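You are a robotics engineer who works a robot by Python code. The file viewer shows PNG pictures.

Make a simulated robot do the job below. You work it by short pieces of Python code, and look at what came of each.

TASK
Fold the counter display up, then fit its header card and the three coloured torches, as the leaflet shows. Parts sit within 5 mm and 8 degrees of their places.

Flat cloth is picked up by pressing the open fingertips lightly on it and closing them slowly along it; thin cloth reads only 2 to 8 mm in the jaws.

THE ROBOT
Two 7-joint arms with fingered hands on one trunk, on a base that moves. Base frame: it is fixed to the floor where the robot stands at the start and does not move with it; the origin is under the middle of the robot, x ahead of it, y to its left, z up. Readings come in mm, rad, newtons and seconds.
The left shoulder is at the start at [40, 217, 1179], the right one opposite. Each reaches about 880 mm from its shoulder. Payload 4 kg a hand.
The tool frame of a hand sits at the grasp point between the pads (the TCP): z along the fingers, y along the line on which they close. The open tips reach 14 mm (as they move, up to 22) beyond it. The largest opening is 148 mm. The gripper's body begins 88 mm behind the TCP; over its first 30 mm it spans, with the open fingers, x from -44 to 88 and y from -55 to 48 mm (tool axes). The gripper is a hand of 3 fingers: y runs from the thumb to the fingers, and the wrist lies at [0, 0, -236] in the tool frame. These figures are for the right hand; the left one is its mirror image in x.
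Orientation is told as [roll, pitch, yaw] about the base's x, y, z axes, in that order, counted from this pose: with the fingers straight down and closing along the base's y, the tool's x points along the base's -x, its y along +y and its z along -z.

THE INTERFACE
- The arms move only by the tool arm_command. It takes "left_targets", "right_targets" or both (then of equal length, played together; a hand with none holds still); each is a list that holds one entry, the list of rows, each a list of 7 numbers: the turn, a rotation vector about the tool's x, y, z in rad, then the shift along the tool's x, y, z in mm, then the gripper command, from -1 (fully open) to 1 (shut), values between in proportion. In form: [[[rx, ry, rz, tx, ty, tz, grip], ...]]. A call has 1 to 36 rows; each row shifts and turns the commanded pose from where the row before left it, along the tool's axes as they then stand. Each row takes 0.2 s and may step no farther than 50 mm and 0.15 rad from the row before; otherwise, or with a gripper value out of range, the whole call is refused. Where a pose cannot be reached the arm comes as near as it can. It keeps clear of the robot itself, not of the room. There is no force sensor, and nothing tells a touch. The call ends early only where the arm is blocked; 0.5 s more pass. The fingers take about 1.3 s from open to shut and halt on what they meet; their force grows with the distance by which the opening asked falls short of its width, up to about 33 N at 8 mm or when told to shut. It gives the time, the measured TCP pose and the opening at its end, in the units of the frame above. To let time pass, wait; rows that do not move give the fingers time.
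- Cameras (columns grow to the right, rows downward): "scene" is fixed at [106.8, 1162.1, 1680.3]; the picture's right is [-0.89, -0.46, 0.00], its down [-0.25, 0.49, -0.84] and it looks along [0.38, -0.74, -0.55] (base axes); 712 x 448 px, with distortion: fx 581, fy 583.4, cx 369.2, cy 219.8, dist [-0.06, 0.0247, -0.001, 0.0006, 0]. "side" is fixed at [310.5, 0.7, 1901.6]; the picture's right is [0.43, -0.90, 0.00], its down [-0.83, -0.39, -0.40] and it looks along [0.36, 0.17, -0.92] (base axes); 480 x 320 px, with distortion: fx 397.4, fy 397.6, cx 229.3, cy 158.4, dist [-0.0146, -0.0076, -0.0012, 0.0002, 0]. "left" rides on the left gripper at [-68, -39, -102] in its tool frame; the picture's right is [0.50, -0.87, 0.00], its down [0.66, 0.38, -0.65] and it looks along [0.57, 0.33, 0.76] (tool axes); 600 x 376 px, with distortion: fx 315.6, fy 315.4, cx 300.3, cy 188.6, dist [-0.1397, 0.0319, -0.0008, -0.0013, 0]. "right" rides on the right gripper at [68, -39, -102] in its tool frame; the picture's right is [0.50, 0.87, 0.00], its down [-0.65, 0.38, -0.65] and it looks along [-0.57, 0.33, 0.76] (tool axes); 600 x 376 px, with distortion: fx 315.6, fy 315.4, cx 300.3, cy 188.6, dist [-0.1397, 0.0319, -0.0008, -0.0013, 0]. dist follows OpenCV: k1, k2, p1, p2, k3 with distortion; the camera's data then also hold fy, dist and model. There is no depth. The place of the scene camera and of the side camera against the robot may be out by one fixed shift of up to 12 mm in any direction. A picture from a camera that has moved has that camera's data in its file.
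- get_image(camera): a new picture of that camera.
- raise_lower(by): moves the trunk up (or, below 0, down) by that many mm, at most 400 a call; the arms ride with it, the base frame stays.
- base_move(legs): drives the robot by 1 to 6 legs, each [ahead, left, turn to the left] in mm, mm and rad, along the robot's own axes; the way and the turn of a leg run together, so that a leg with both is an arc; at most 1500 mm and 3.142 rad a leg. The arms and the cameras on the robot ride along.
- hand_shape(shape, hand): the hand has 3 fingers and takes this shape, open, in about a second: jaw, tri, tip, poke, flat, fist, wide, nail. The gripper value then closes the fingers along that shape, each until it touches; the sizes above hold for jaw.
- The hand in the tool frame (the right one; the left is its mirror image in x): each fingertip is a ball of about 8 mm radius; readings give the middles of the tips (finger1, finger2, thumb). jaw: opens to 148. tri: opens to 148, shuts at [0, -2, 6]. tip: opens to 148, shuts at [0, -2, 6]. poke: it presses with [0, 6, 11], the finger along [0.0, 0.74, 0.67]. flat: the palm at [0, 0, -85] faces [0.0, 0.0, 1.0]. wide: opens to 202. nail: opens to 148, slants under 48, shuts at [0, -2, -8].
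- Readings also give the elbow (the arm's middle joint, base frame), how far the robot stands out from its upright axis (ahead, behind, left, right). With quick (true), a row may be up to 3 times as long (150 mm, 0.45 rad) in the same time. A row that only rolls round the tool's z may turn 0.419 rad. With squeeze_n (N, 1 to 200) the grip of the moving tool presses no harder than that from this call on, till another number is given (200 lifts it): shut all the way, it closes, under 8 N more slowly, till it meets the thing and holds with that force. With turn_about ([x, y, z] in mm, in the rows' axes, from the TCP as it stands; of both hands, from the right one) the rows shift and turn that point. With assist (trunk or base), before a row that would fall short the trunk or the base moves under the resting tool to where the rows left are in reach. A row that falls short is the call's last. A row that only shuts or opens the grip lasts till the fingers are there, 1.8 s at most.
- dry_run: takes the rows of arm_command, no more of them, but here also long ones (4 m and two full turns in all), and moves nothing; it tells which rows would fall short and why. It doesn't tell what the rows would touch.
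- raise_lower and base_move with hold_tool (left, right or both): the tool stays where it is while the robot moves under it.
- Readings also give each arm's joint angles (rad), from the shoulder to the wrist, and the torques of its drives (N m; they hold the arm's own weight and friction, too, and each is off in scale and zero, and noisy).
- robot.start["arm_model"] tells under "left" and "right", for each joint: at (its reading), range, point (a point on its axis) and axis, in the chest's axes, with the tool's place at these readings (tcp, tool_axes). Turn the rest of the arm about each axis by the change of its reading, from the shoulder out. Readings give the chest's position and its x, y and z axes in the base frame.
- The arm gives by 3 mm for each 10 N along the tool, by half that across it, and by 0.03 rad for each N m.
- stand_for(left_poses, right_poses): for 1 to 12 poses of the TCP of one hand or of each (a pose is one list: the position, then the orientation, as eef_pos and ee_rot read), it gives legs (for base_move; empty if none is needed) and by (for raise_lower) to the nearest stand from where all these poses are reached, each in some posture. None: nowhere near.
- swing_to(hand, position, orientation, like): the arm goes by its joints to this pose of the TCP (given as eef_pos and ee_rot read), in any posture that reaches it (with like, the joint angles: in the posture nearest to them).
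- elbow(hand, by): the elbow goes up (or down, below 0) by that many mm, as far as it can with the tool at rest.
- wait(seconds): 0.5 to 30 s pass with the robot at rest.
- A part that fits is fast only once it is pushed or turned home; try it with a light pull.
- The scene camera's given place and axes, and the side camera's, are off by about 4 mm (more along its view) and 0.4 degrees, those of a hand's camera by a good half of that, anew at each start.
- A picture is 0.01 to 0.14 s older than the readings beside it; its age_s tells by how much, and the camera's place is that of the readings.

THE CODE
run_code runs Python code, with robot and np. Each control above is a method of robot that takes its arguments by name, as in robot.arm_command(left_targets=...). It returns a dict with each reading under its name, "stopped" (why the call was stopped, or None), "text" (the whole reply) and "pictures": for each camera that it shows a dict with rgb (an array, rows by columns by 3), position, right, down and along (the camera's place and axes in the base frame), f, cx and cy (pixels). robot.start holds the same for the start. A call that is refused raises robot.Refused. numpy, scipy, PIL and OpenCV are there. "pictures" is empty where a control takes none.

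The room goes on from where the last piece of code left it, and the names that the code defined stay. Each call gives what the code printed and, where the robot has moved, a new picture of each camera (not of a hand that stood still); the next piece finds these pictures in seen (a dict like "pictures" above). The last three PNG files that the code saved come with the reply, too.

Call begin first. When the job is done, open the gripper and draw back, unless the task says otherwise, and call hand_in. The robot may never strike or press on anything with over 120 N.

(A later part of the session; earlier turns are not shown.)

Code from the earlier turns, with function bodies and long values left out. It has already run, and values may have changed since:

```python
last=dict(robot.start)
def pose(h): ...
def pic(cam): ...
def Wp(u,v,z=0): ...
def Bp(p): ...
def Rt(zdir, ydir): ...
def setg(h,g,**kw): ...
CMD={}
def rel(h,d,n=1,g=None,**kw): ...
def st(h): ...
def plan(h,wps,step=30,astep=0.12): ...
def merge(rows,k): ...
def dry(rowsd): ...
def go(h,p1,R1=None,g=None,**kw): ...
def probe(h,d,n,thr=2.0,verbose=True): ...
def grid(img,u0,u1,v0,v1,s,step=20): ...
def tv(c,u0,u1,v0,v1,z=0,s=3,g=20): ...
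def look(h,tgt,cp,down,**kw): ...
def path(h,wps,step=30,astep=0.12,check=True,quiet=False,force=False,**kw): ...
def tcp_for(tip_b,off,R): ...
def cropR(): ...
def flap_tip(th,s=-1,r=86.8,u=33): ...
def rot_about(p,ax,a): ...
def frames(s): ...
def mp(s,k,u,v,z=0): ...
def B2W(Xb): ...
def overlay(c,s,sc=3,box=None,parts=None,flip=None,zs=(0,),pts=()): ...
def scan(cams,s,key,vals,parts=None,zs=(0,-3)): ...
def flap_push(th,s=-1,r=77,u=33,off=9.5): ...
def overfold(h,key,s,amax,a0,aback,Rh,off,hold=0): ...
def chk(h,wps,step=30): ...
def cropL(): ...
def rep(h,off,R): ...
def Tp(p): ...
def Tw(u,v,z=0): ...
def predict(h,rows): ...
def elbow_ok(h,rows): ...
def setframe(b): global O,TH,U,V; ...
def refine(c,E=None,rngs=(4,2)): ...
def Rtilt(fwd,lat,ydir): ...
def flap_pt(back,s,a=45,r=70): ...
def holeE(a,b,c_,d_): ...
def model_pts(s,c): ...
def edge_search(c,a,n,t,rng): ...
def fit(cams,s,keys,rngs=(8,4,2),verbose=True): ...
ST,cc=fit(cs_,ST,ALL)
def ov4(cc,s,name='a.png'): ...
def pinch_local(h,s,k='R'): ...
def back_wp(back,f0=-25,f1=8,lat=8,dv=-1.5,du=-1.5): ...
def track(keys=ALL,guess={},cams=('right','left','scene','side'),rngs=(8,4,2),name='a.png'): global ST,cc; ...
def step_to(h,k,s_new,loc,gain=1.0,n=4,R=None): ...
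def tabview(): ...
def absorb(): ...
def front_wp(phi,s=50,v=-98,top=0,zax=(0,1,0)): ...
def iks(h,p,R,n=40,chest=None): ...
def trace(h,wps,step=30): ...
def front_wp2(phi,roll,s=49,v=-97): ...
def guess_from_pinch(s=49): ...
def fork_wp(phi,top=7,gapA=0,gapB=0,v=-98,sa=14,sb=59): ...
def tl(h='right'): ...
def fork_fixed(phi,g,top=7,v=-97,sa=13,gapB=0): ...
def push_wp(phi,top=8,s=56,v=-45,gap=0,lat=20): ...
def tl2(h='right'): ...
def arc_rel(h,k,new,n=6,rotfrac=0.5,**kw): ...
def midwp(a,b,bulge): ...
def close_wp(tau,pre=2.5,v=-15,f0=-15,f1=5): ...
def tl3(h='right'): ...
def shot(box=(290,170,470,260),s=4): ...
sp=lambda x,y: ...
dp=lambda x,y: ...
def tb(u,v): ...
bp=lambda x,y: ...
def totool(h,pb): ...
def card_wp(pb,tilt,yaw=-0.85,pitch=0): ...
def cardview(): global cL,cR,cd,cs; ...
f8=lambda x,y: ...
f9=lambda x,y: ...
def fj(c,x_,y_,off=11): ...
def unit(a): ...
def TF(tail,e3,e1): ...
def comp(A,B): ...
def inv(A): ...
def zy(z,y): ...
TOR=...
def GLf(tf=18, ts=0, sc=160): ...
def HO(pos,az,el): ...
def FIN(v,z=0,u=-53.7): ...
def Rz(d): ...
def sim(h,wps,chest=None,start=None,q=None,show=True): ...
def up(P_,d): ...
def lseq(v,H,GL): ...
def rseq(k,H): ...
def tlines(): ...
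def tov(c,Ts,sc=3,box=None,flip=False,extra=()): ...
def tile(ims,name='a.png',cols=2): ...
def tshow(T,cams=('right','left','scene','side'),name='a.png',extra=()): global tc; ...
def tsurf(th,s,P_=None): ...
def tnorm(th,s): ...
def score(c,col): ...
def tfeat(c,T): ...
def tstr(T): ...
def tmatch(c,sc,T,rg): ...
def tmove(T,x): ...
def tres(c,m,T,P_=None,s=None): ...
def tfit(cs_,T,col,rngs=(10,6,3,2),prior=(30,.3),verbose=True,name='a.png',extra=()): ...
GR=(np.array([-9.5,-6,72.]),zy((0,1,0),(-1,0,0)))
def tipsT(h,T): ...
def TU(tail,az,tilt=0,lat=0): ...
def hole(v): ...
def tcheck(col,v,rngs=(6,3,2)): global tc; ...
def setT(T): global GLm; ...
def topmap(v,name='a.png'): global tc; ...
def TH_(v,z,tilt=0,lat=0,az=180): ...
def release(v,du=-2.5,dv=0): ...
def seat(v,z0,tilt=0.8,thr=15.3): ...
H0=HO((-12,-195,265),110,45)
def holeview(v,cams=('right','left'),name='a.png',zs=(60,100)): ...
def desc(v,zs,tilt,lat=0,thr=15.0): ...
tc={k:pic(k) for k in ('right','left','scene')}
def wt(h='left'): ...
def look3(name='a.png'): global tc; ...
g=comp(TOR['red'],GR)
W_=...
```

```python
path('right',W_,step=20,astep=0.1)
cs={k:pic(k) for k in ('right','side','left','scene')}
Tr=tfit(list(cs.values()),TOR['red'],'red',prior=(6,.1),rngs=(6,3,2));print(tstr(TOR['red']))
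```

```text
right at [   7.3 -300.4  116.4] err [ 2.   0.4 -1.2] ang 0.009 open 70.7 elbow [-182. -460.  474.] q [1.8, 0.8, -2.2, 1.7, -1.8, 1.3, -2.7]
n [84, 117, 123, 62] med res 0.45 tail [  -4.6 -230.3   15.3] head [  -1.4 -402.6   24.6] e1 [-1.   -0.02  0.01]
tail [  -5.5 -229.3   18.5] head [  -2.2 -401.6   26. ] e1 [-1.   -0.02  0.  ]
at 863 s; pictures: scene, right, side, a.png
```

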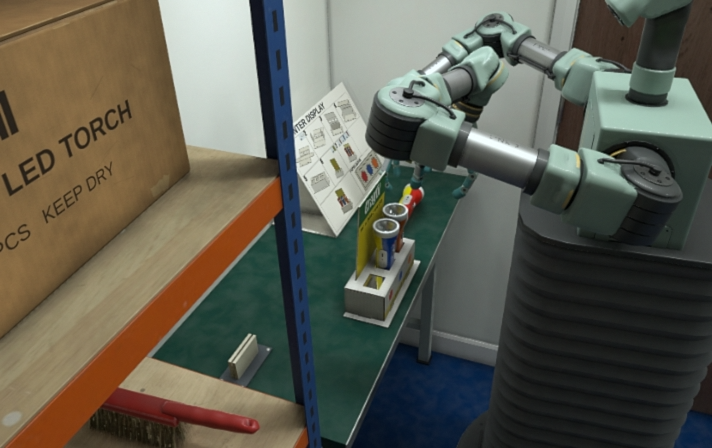

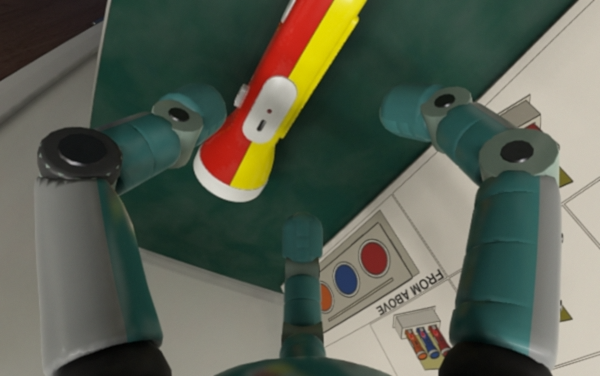

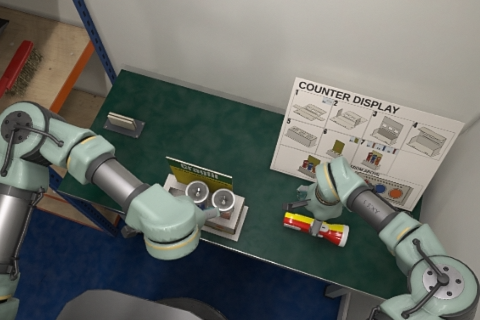

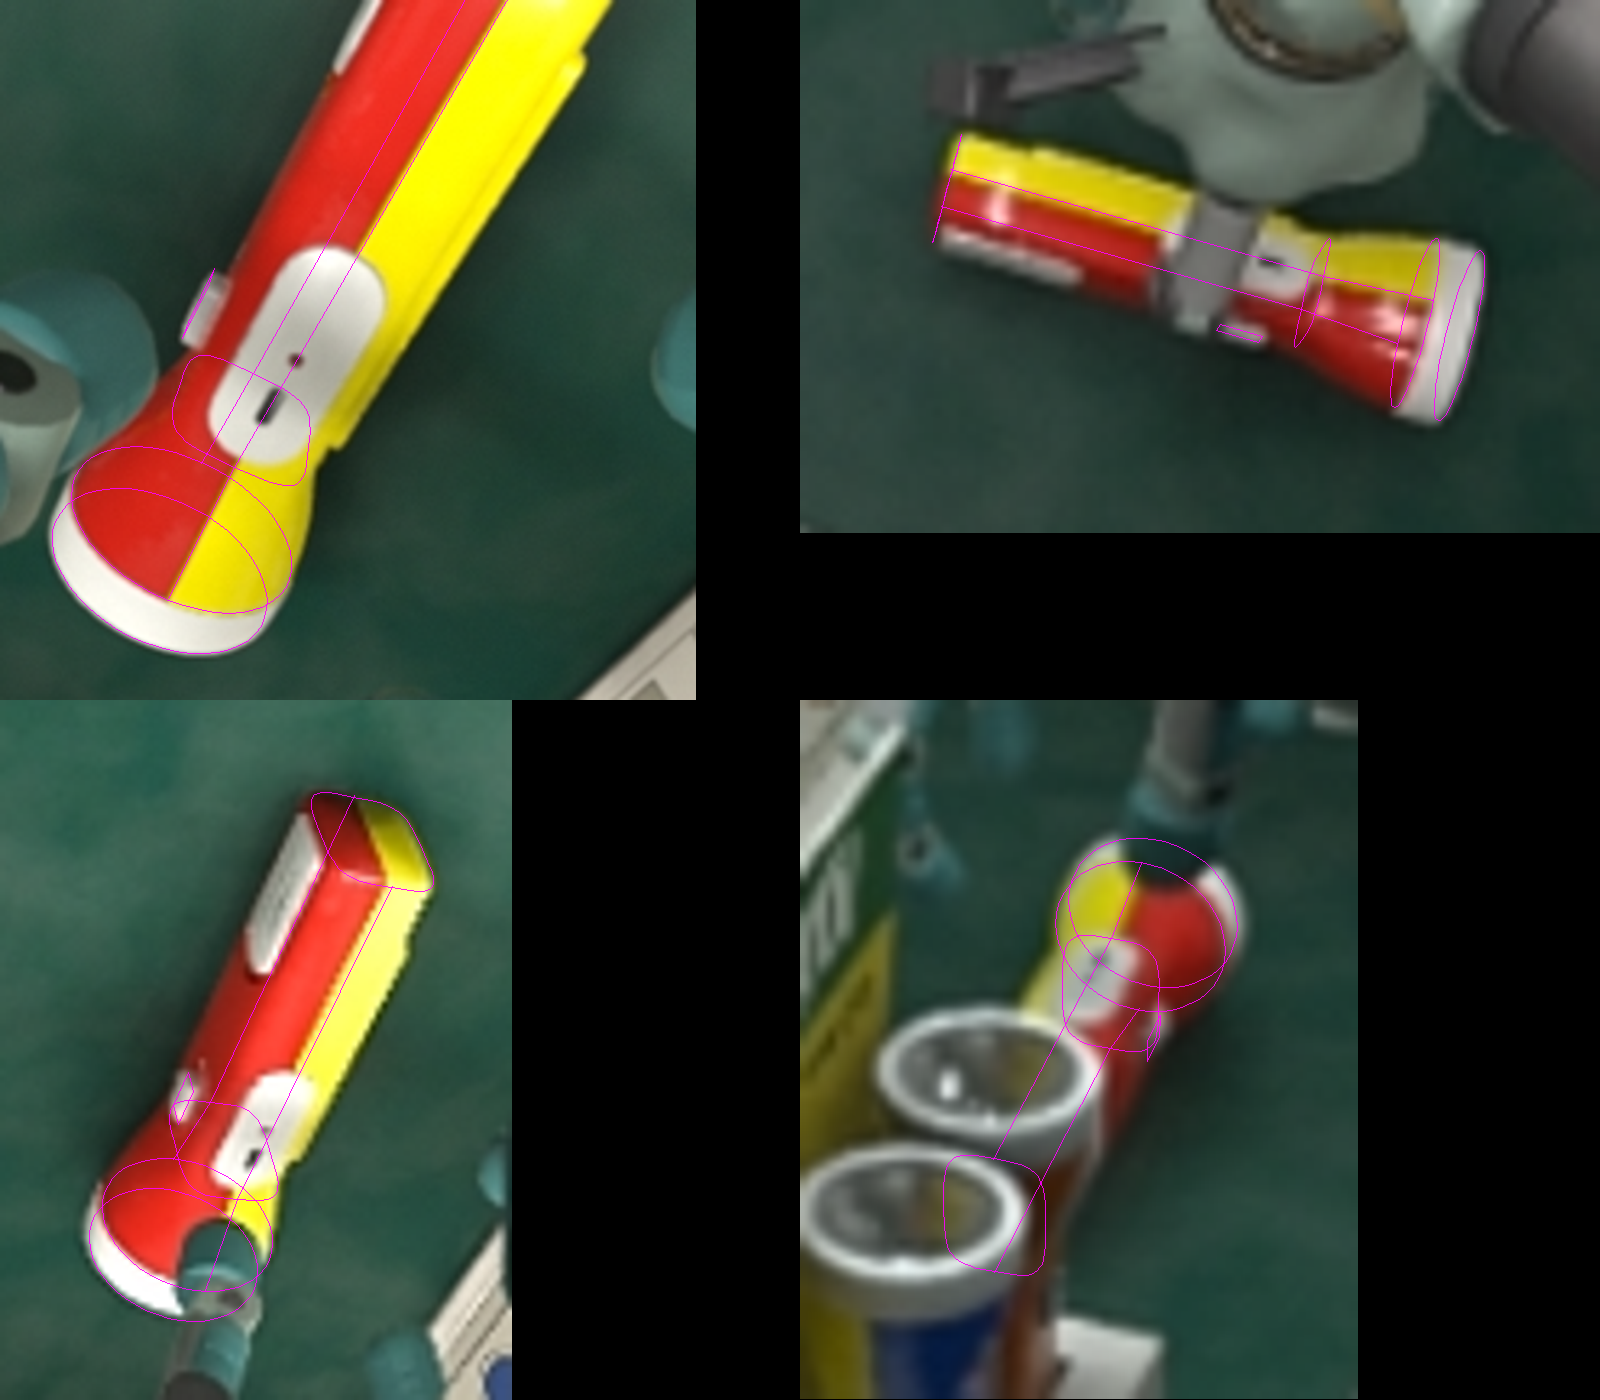

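```python
path('right',[up(g,(0.5,-0.5,45))],step=15)
path('right',[up(g,(0.5,-0.5,-0.5))],step=8)
t=tipsT('right',Tr);print(t, last['right_joint torques'])
if abs(t[0][0]+t[2][0])<6 and abs(t[2][2]-72)<5 and abs(t[2][1])<5:
    for gg in (0.3,0.45,0.58,0.68):
        setg('right',gg);print(gg,last['right_opening'],tipsT('right',Tr))
    path('right',[up(g,(0.5,-0.5,25))],step=5)
    cs={k:pic(k) for k in ('right','side','left')}
    T1=tfit(list(cs.values()),up(Tr,(0,0,25)),'red',prior=(6,.1),rngs=(8,4,2))
    print(tipsT('right',T1))
```

```text
right at [   8.6 -302.    72.4] err [ 2.7 -0.7 -0.2] ang 0.005 open 70.4 elbow [-176. -457.  450.] q [1.7, 0.8, -2.2, 1.6, -1.9, 1.3, -2.6]
right at [   6.2 -302.9   26.9] err [ 0.4 -1.7 -0.2] ang 0.005 open 70.4 elbow [-173. -449.  421.] q [1.6, 0.7, -2.2, 1.6, -1.9, 1.2, -2.6]
[array([-30.7,  -2.1,  35.5]), array([-31.9,  -0.9, 109.6]), array([33.2, -1. , 72.6])] [16.86, -0.51, 4.8, -1.23, 0.14, -0.12, 0.05]
0.3 53.6 [array([-27.4,  -2. ,  41.9]), array([-27. ,  -1.2, 105.6]), array([25.9, -1.2, 73.4])]
0.45 38.7 [array([-22.3,  -5.9,  60.2]), array([-22.4,  -5.5,  86.1]), array([21.4, -0.5, 73.9])]
0.58 35.7 [array([-23.2,  -8.3,  68.8]), array([-21.7,  -7.8,  79.1]), array([20.8, -0.9, 72.9])]
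0.68 35.3 [array([-21.6,  -8.3,  69.1]), array([-21.7,  -7.8,  79.2]), array([20.8, -0.9, 73. ])]
right at [   4.1 -301.8   51.7] err [-1.8 -0.5 -0.9] ang 0.008 open 35.0 elbow [-171. -455.  435.] q [1.7, 0.8, -2.2, 1.6, -1.9, 1.2, -2.6]
n [84, 90, 107] med res 0.42 tail [  -2.4 -228.8   43.4] head [  -2.6 -401.2   46.8] e1 [-1.   -0.   -0.05]
[array([-19. ,  -6.3,  67.2]), array([-19.7,  -4.6,  79.3]), array([24.9, -1.9, 74. ])]
at 872 s; pictures: scene, right, side, a.png
```

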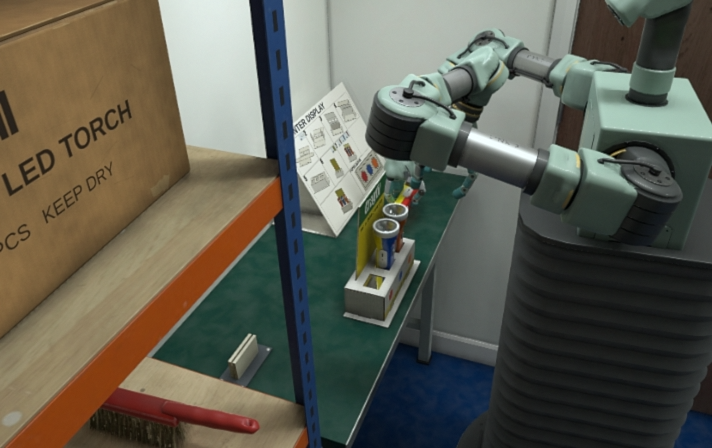

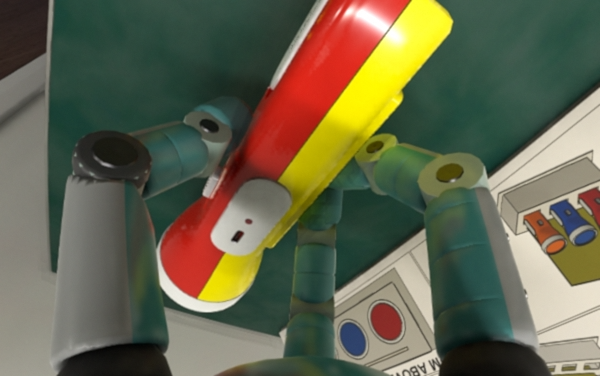

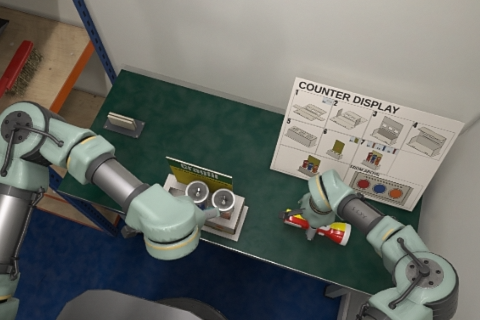

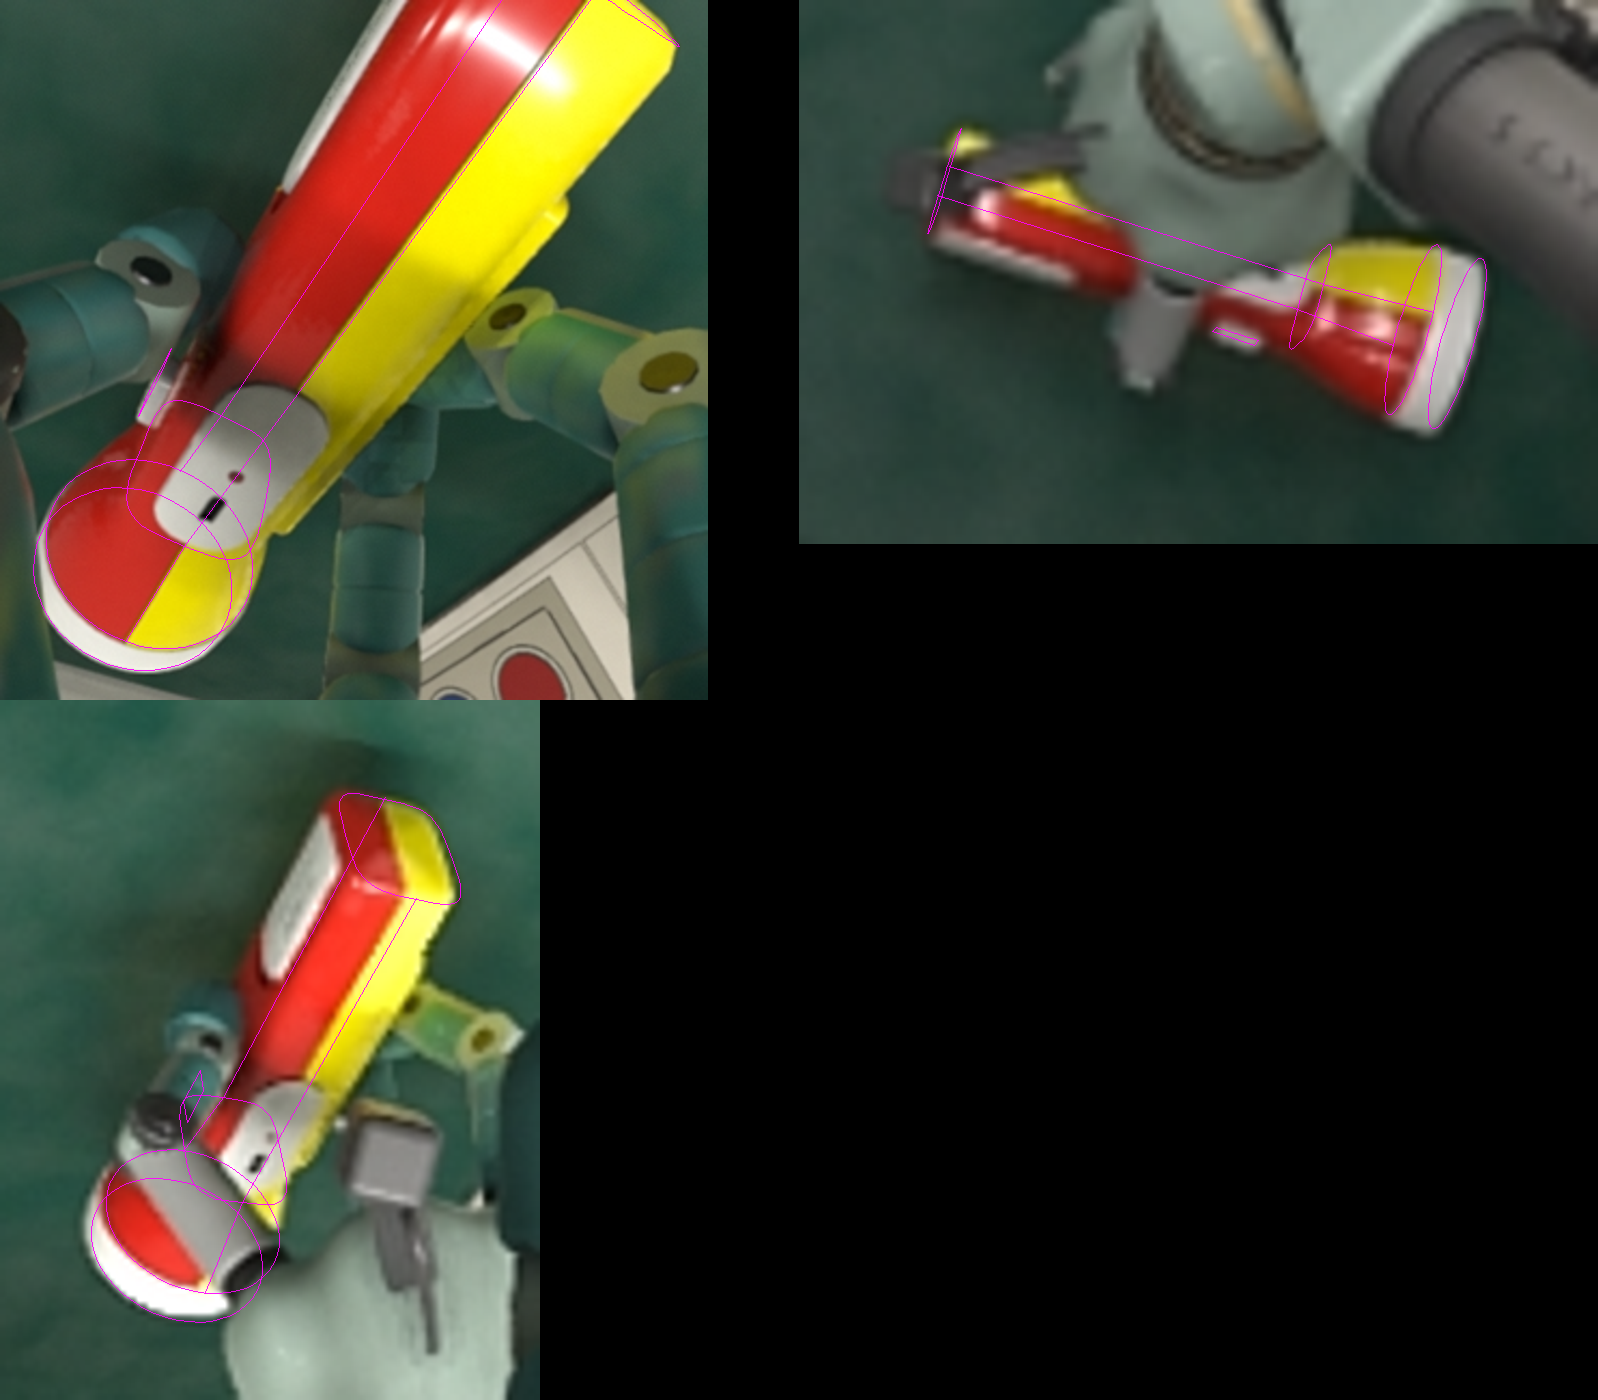

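```python
path('right',[up(g,(0,0,120)),(Wp(-5,-265,170),Rt((0,0,-1),(0,-1,0))),(Wp(-10,-250,220),Rt((0,0,-1),(-1,-.3,0))),(Wp(-10,-235,255),None),comp(H0,GR)],step=15,astep=0.1)
cs={k:pic(k) for k in ('right','side','left','scene')}
Tb=tfit(list(cs.values()),H0,'red',prior=(10,.15),rngs=(10,6,3,2))
print(tipsT('right',Tb))
GLr=GLf(18,8,155.5)
gl=comp(Tb,GLr);pre=(gl[0]-80*gl[1][:,2],gl[1])
W_=[(Wp(-150,10,340),None,-0.2),(Wp(-110,10,380),Rt((0,0,-1),(-1,0,0))),(Wp(-70,0,390),Rt((0,-0.3,-1),(0,1,0))),pre]
W_[0]=(W_[0][0],CMD['left'][1],-0.2)
sim('left',W_+[gl]+[comp(T,GLr) for T in (up(Tb,(-110,10,0)),TU((-160,-90,160),25),TU((-160,-40,150),75),TU((-155,20,140),125),TU((-140,70,120),180,4),TH_(70.5,85,4),TH_(70.5,0,0))])
```

```text
right at [ -10.9 -195.5  264.6] err [ 1.1 -0.5 -0.4] ang 0.006 open 35.3 elbow [-202. -491.  433.] q [1.6, 0.9, -1.6, 1.4, -1.3, 1.6, -0.3]
n [69, 89, 23, 20] med res 0.58 tail [  12.5 -241.9  211.7] head [ -29.5 -120.9  327.3] e1 [ 0.93  0.36 -0.04]
[array([-18.3,  -3.5,  67.5]), array([-19.3,  -3.8,  80.9]), array([24.7,  0.5, 74.4])]
   [-150.   10.  340.] q [1.9, 0.2, -1.4, 2.1, -2.3, 2.2, 2.1] m 0.41 e 0 elbow [-165.  232.  550.] cl 225
   [-110.   10.  380.] q [2.0, 0.3, -1.5, 1.7, -1.9, 2.1, 0.7] m 0.46 e 0 elbow [-180.  254.  573.] cl 203
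   [-70.   0. 390.] q [1.9, 0.4, -1.5, 1.6, -1.7, 1.8, -0.9] m 0.68 e 0 elbow [-182.  290.  550.] cl 180
   [-17. -73. 378.] q [1.6, 0.3, -1.3, 1.4, -1.5, 1.5, -1.3] m 0.71 e 0 elbow [-156.  274.  457.] cl 175
   [ -25. -129.  320.] q [1.5, 0.2, -1.3, 1.4, -1.6, 1.4, -1.2] m 0.61 e 0 elbow [-146.  239.  421.] cl 197
   [-135. -119.  320.] q [1.5, 0.3, -1.3, 1.9, -1.7, 1.3, -0.7] m 0.60 e 0 elbow [-159.  286.  412.] cl 174
   [-158.  -90.  321.] q [1.9, -0.0, -1.6, 1.5, -1.6, 2.0, -0.9] m 0.39 e 0 elbow [-155.  158.  538.] cl 194
   [-159.  -38.  311.] q [1.8, 0.3, -1.5, 1.8, -1.6, 1.7, 0.2] m 0.48 e 0 elbow [-162.  273.  501.] cl 187
   [-155.   22.  301.] q [1.7, 0.5, -1.4, 2.2, -1.9, 1.6, 1.2] m 0.34 e 0 elbow [-196.  353.  488.] cl 141
   [-153.   71.  281.] q [1.8, 0.6, -1.5, 2.4, -2.3, 1.8, 2.3] m 0.08 e 0 elbow [-200.  358.  493.] cl 140
   [-68.  71. 246.] q [1.7, 0.6, -1.6, 2.2, -2.4, 1.7, 2.1] m 0.21 e 0 elbow [-194.  357.  462.] cl 137
   [-56.  71. 161.] q [1.5, 0.5, -1.6, 2.0, -2.4, 1.6, 2.1] m 0.40 e 0 elbow [-189.  351.  406.] cl 136
at 882 s; pictures: scene, right, side, a.png
```

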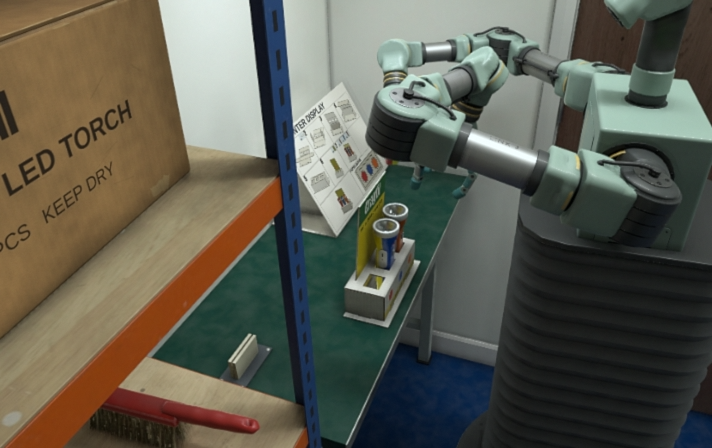

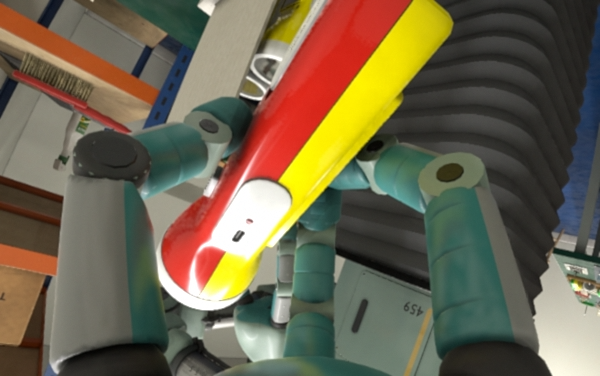

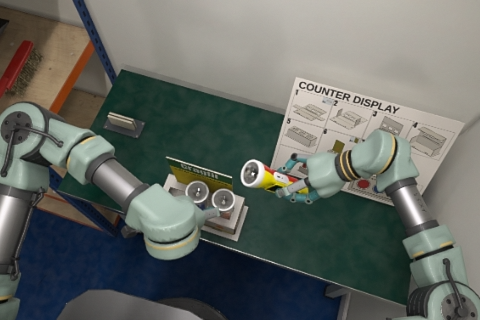

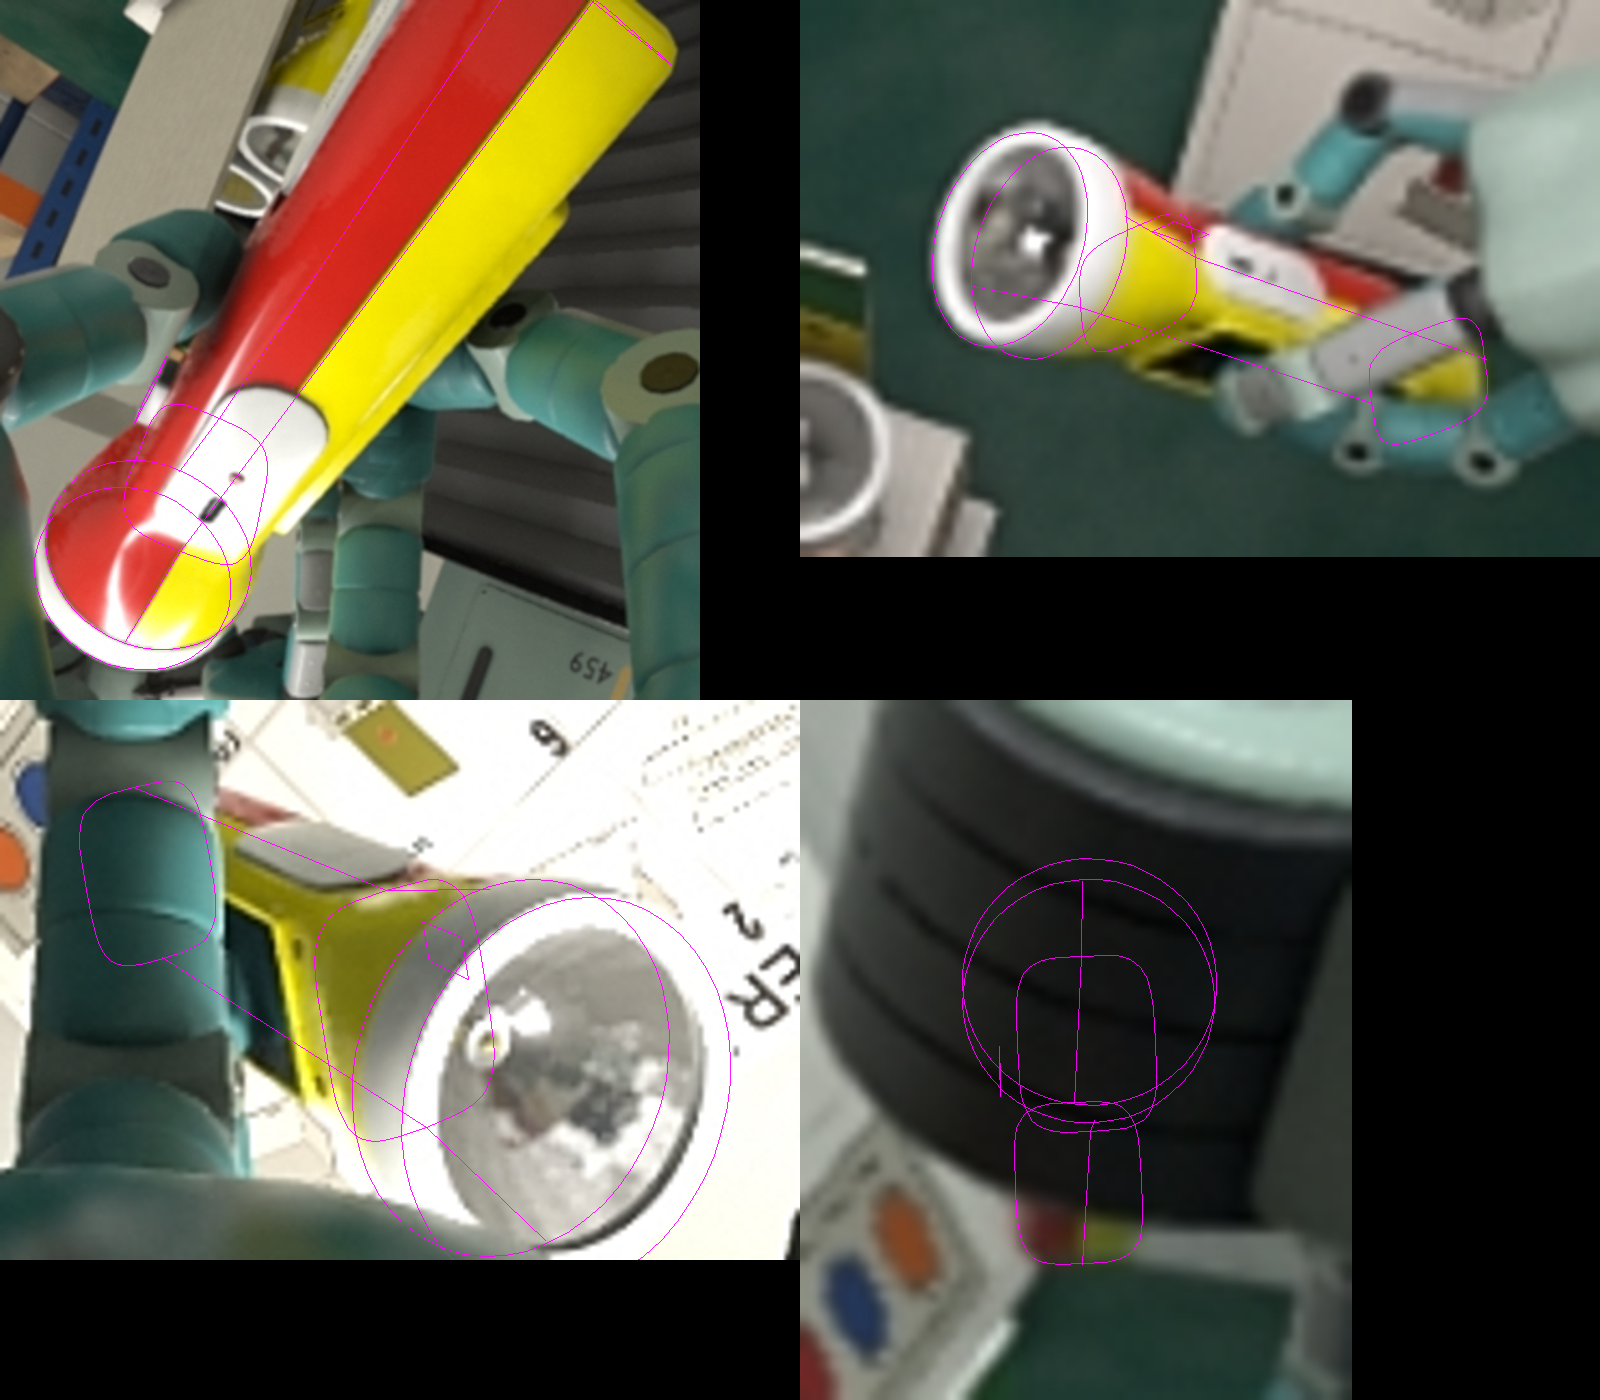

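```python
path('left',W_,step=20,astep=0.12)
cs={k:pic(k) for k in ('right','side','left','scene')}
Tb1=tfit(list(cs.values()),Tb,'red',prior=(10,.15),rngs=(8,4,2),name=None)
gl=comp(Tb1,GLr)
path('left',[(gl[0]-40*gl[1][:,2],gl[1])],step=10)
cs={k:pic(k) for k in ('right','side','left','scene')}
Tb2=tfit(list(cs.values()),Tb1,'red',prior=(10,.15),rngs=(8,4,2))
print(tipsT('left',Tb2))
```

```text
left at [-18.8 -72.6 378. ] err [-1.3  0.8  0.4] ang 0.005 open 87.4 elbow [-164.  301.  459.] q [1.6, 0.3, -1.3, 1.4, -1.5, 1.5, -1.2]
n [41, 85, 60, 2] med res 0.47 tail [  13.1 -243.4  206.2] head [ -25.8 -124.2  324.6] e1 [0.95 0.3  0.02]
left at [ -16.7 -105.3  347.8] err [0.4 0.6 0.4] ang 0.004 open 87.4 elbow [-155.  269.  454.] q [1.6, 0.2, -1.3, 1.4, -1.6, 1.5, -1.3]
n [63, 77, 67, 8] med res 0.87 tail [  12.8 -244.7  206.2] head [ -25.9 -125.8  325. ] e1 [ 0.94  0.34 -0.03]
[array([ 62.9,  -7.3, 180. ]), array([ -7.1,  40.7, 209.1]), array([-15.6, -48.1, 196.4])]
at 891 s; pictures: scene, left, side, a.png
```

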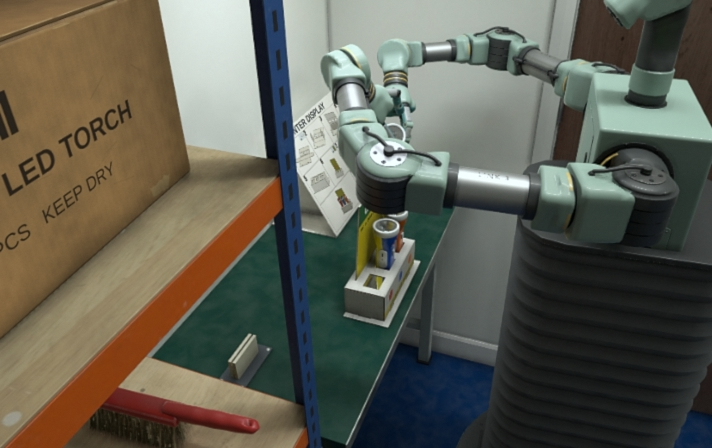

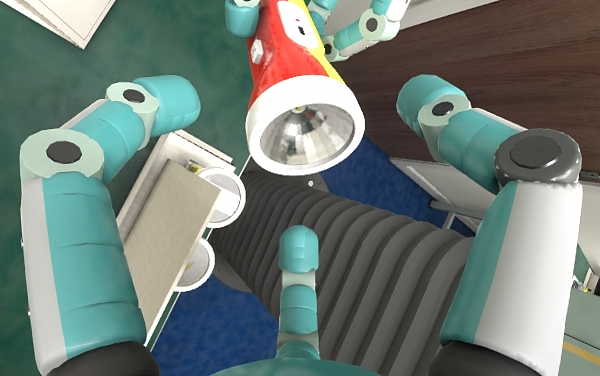

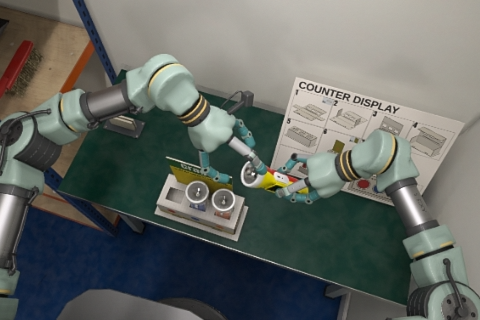

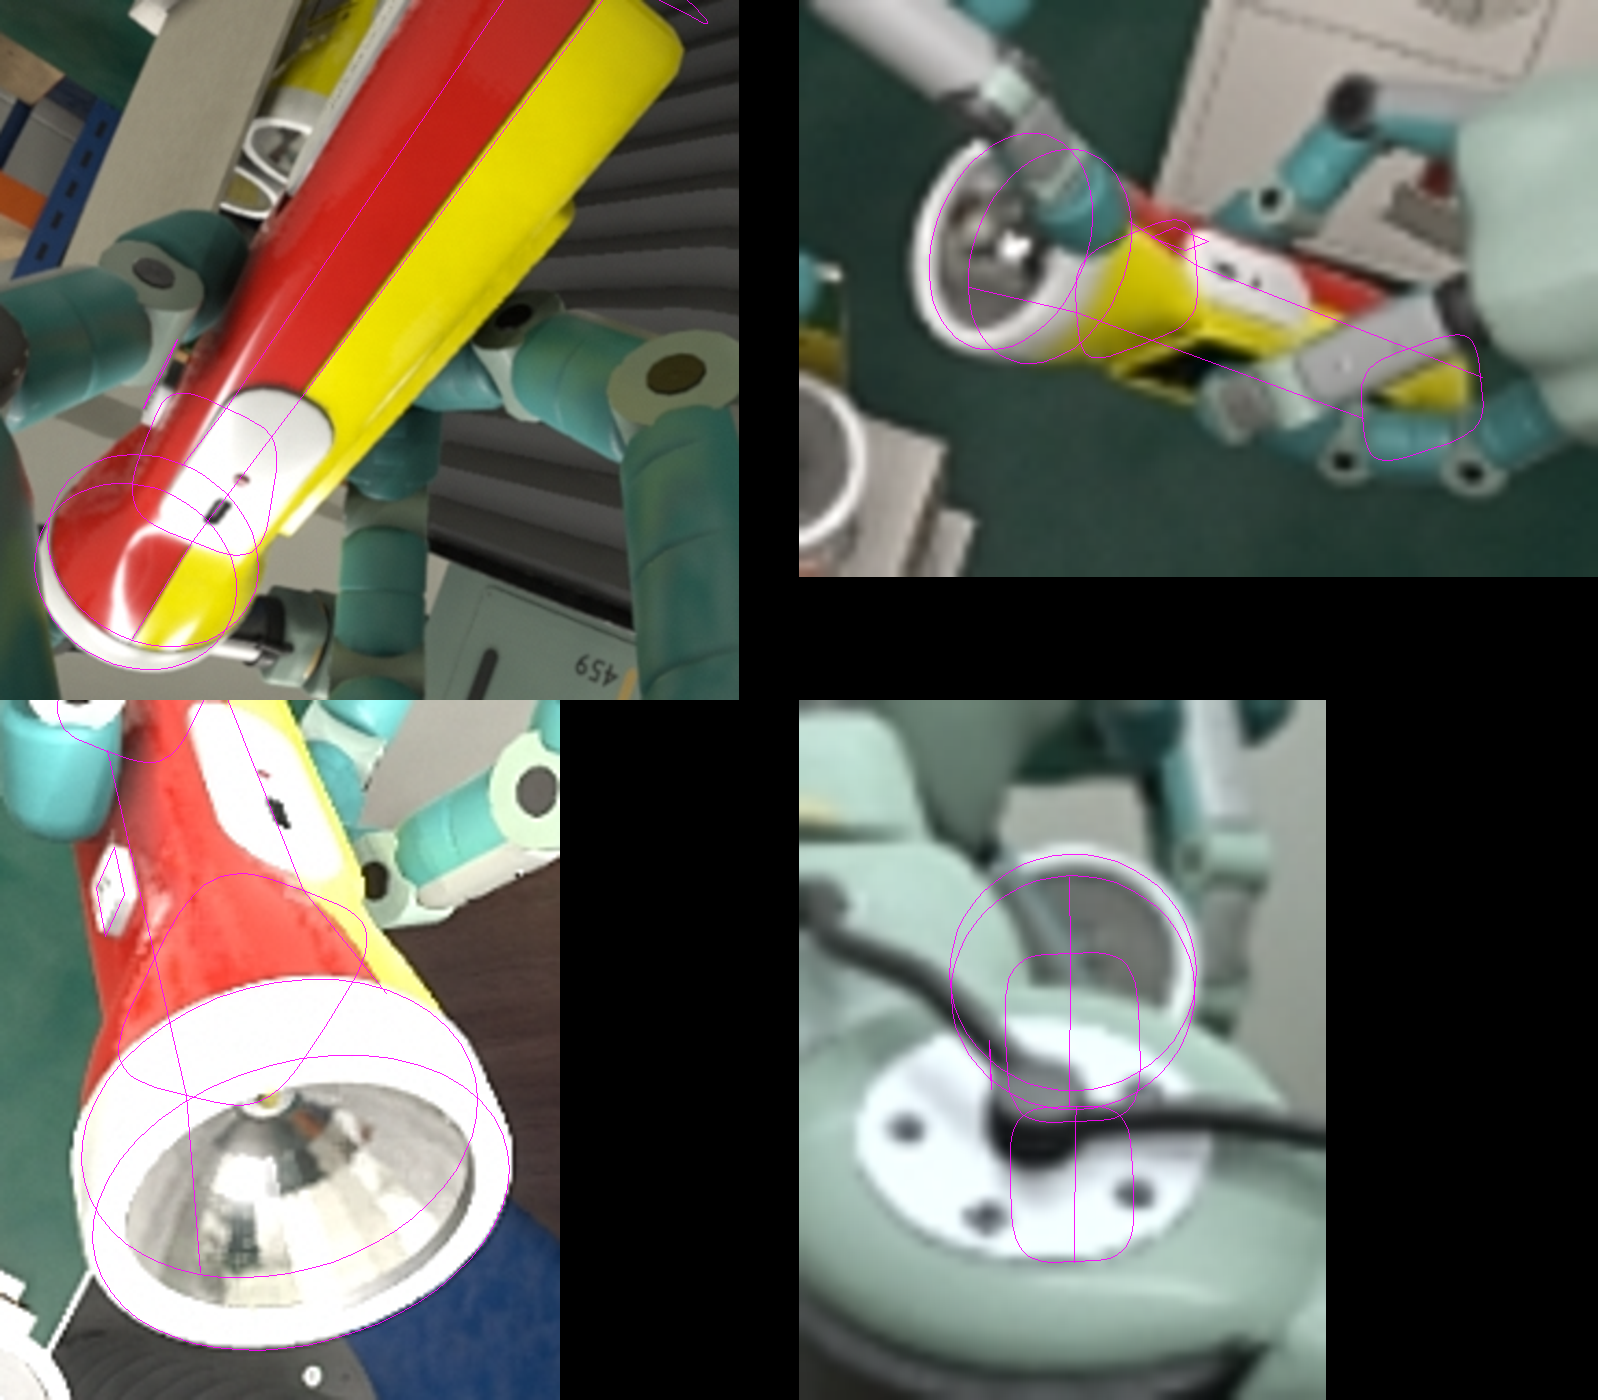

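```python
Tb3=(Tb2[0]+Tb2[1][:,2]*3,Tb2[1])
gl=comp(Tb3,GLr)
path('left',[gl],step=8)
setg('left',0.1)
t=tipsT('left',Tb3);print(t,[round(float(np.hypot(a[0],a[1])),1) for a in t])
cs={k:pic(k) for k in ('right','side','left','scene')}
T2=tfit(list(cs.values()),Tb3,'red',prior=(10,.15),rngs=(6,3,2))
t=tipsT('left',T2);print(t,[round(float(np.hypot(a[0],a[1])),1) for a in t])
```

```text
left at [ -22.8 -132.6  321.5] err [-0.6 -1.2  1.7] ang 0.008 open 87.4 elbow [-150.  255.  431.] q [1.6, 0.2, -1.3, 1.4, -1.6, 1.4, -1.2]
[array([ 34.8,  -0.3, 145.6]), array([-18.3,  30.7, 167.8]), array([-18.9, -33.5, 158.9])] [34.8, 35.7, 38.5]
n [57, 62, 73, 6] med res 0.80 tail [  16.6 -246.3  212.3] head [ -27.4 -123.8  325.5] e1 [ 0.94  0.34 -0.01]
[array([ 34.9,   0.2, 145.8]), array([-18.2,  29.2, 170.5]), array([-17.9, -34.6, 158.7])] [34.9, 34.4, 39.0]
at 894 s; pictures: scene, left, side, a.png
```

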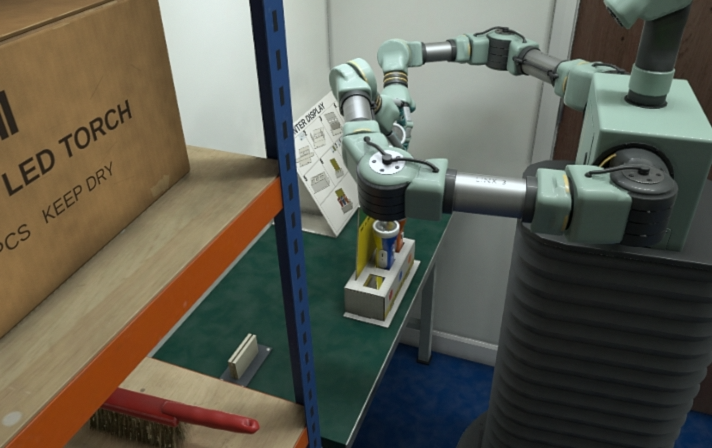

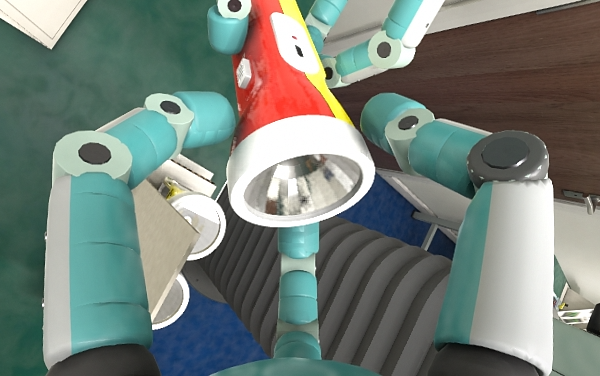

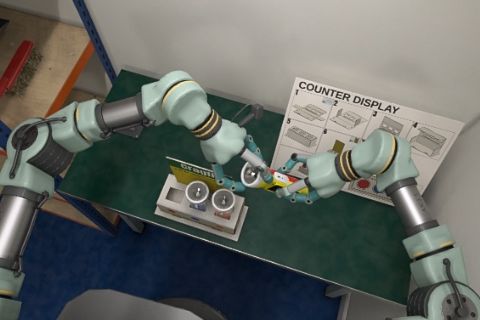

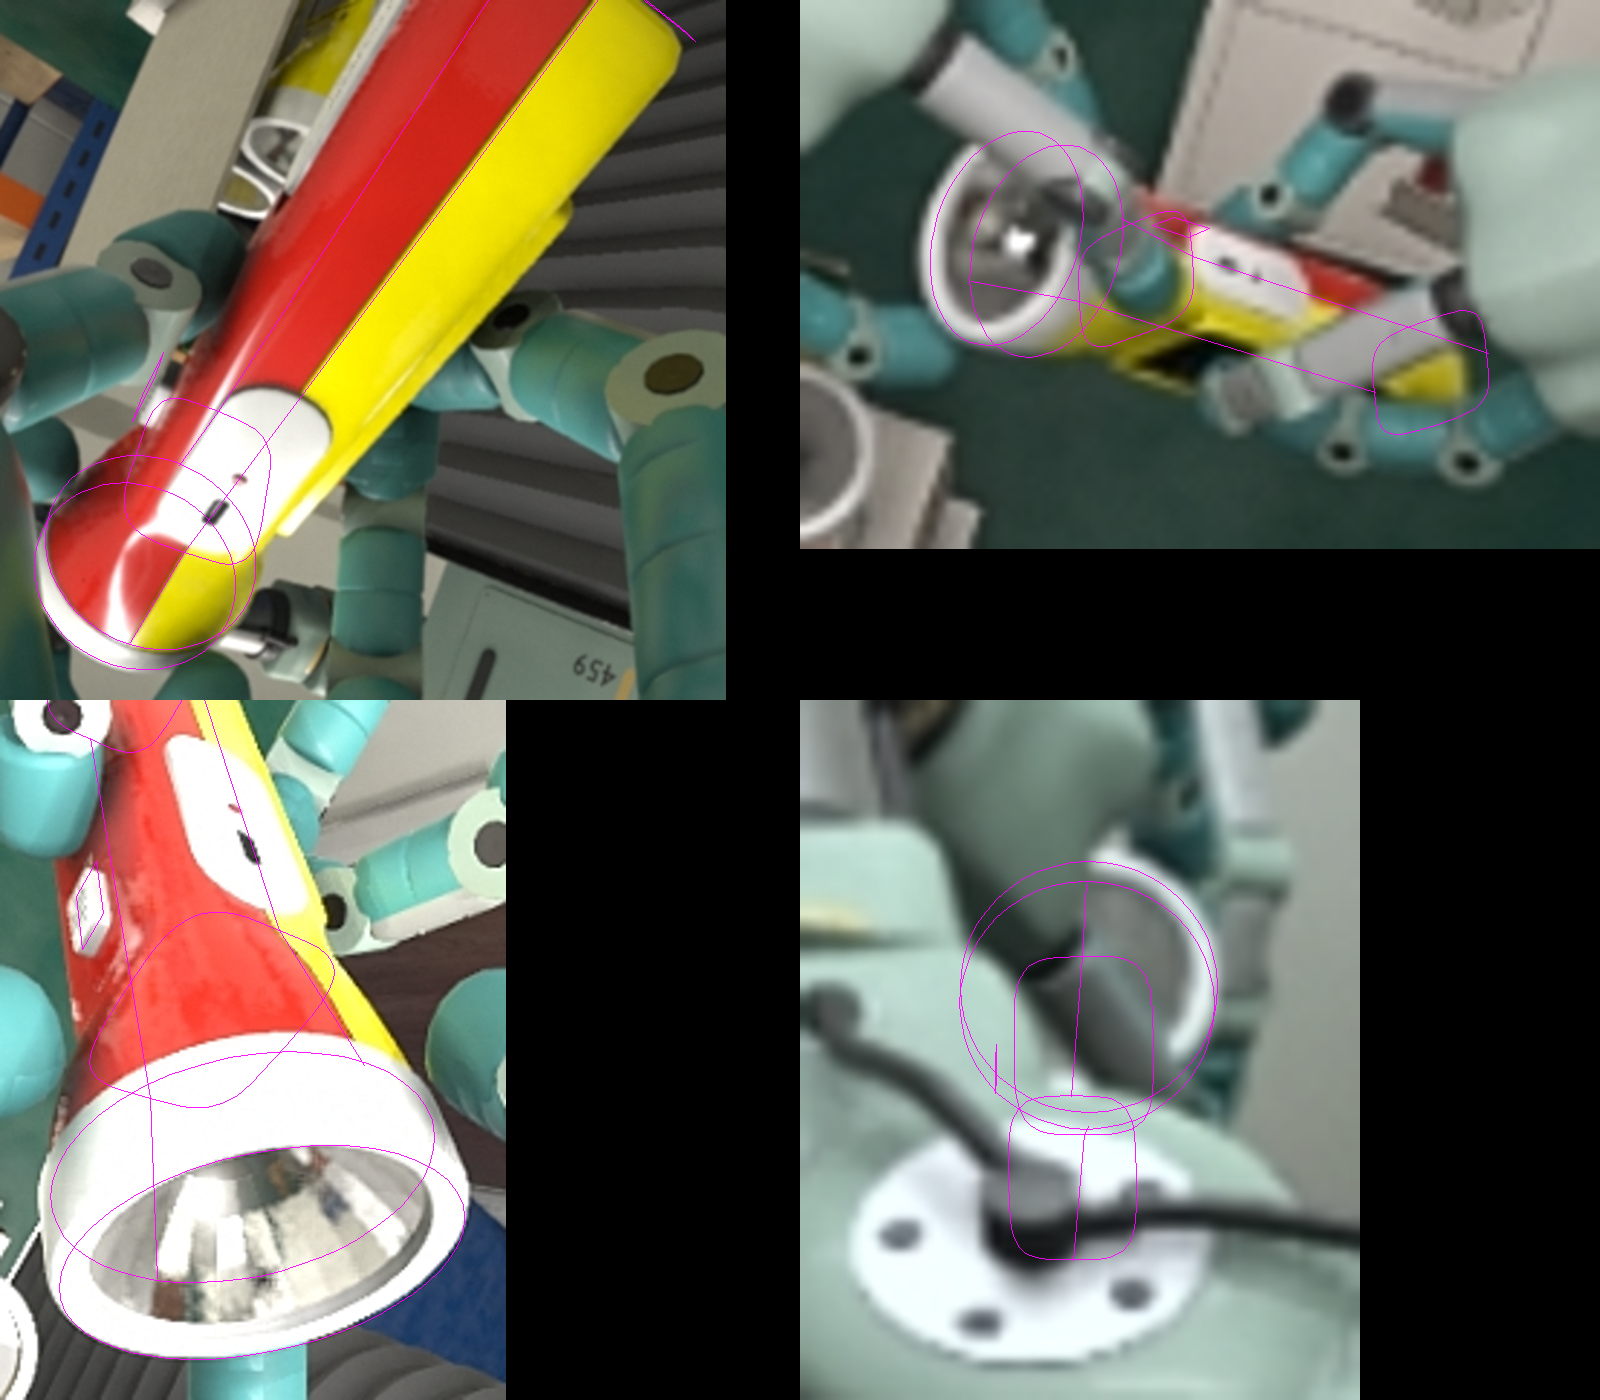

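```python
path('left',[(CMD['left'][0]+T2[1]@np.array([0.7,1.4,-2.8]),None)],step=5)
for gg in (0.25,0.4,1):
    setg('left',gg);t=tipsT('left',T2);print(gg,last['left_opening'],t,[round(float(np.hypot(a[0],a[1])),1) for a in t])
st('left');st('right')
cs={k:pic(k) for k in ('right','side','left','scene')}
T3=tfit(list(cs.values()),T2,'red',prior=(10,.15),rngs=(6,3,2))
```

```text
left at [ -20.3 -132.2  318.6] err [0.8 0.1 1.7] ang 0.008 open 65.6 elbow [-149.  255.  431.] q [1.6, 0.2, -1.3, 1.4, -1.6, 1.4, -1.2]
0.25 54.4 [array([ 31.9,   1. , 144.5]), array([-14.3,  27.4, 165.8]), array([-14.4, -30.9, 155.6])] [31.9, 30.9, 34.1]
0.4 53.4 [array([ 29.7,   0.2, 145.1]), array([-13. ,  27.2, 165.1]), array([-14.1, -29.5, 156.3])] [29.7, 30.1, 32.7]
1 53.4 [array([ 29.2,   1.5, 145.2]), array([-13.6,  28.5, 165. ]), array([-14.6, -28.2, 156.3])] [29.2, 31.6, 31.8]
left at [ -21.5 -132.4  317.2] err [-0.4 -0.   0.3] ang 0.006 open 53.4 elbow [-148.  253.  431.] q [1.6, 0.2, -1.3, 1.4, -1.6, 1.4, -1.2]
right at [ -10.5 -195.3  264.9] err [ 1.5 -0.3 -0.1] ang 0.005 open 35.6 elbow [-204. -491.  435.] q [1.6, 0.9, -1.6, 1.4, -1.3, 1.6, -0.3]
n [54, 59, 79, 8] med res 0.88 tail [  12.  -243.   210.7] head [ -25.  -121.2  327.1] e1 [ 0.93  0.35 -0.07]
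at 897 s; pictures: scene, left, side, a.png
```

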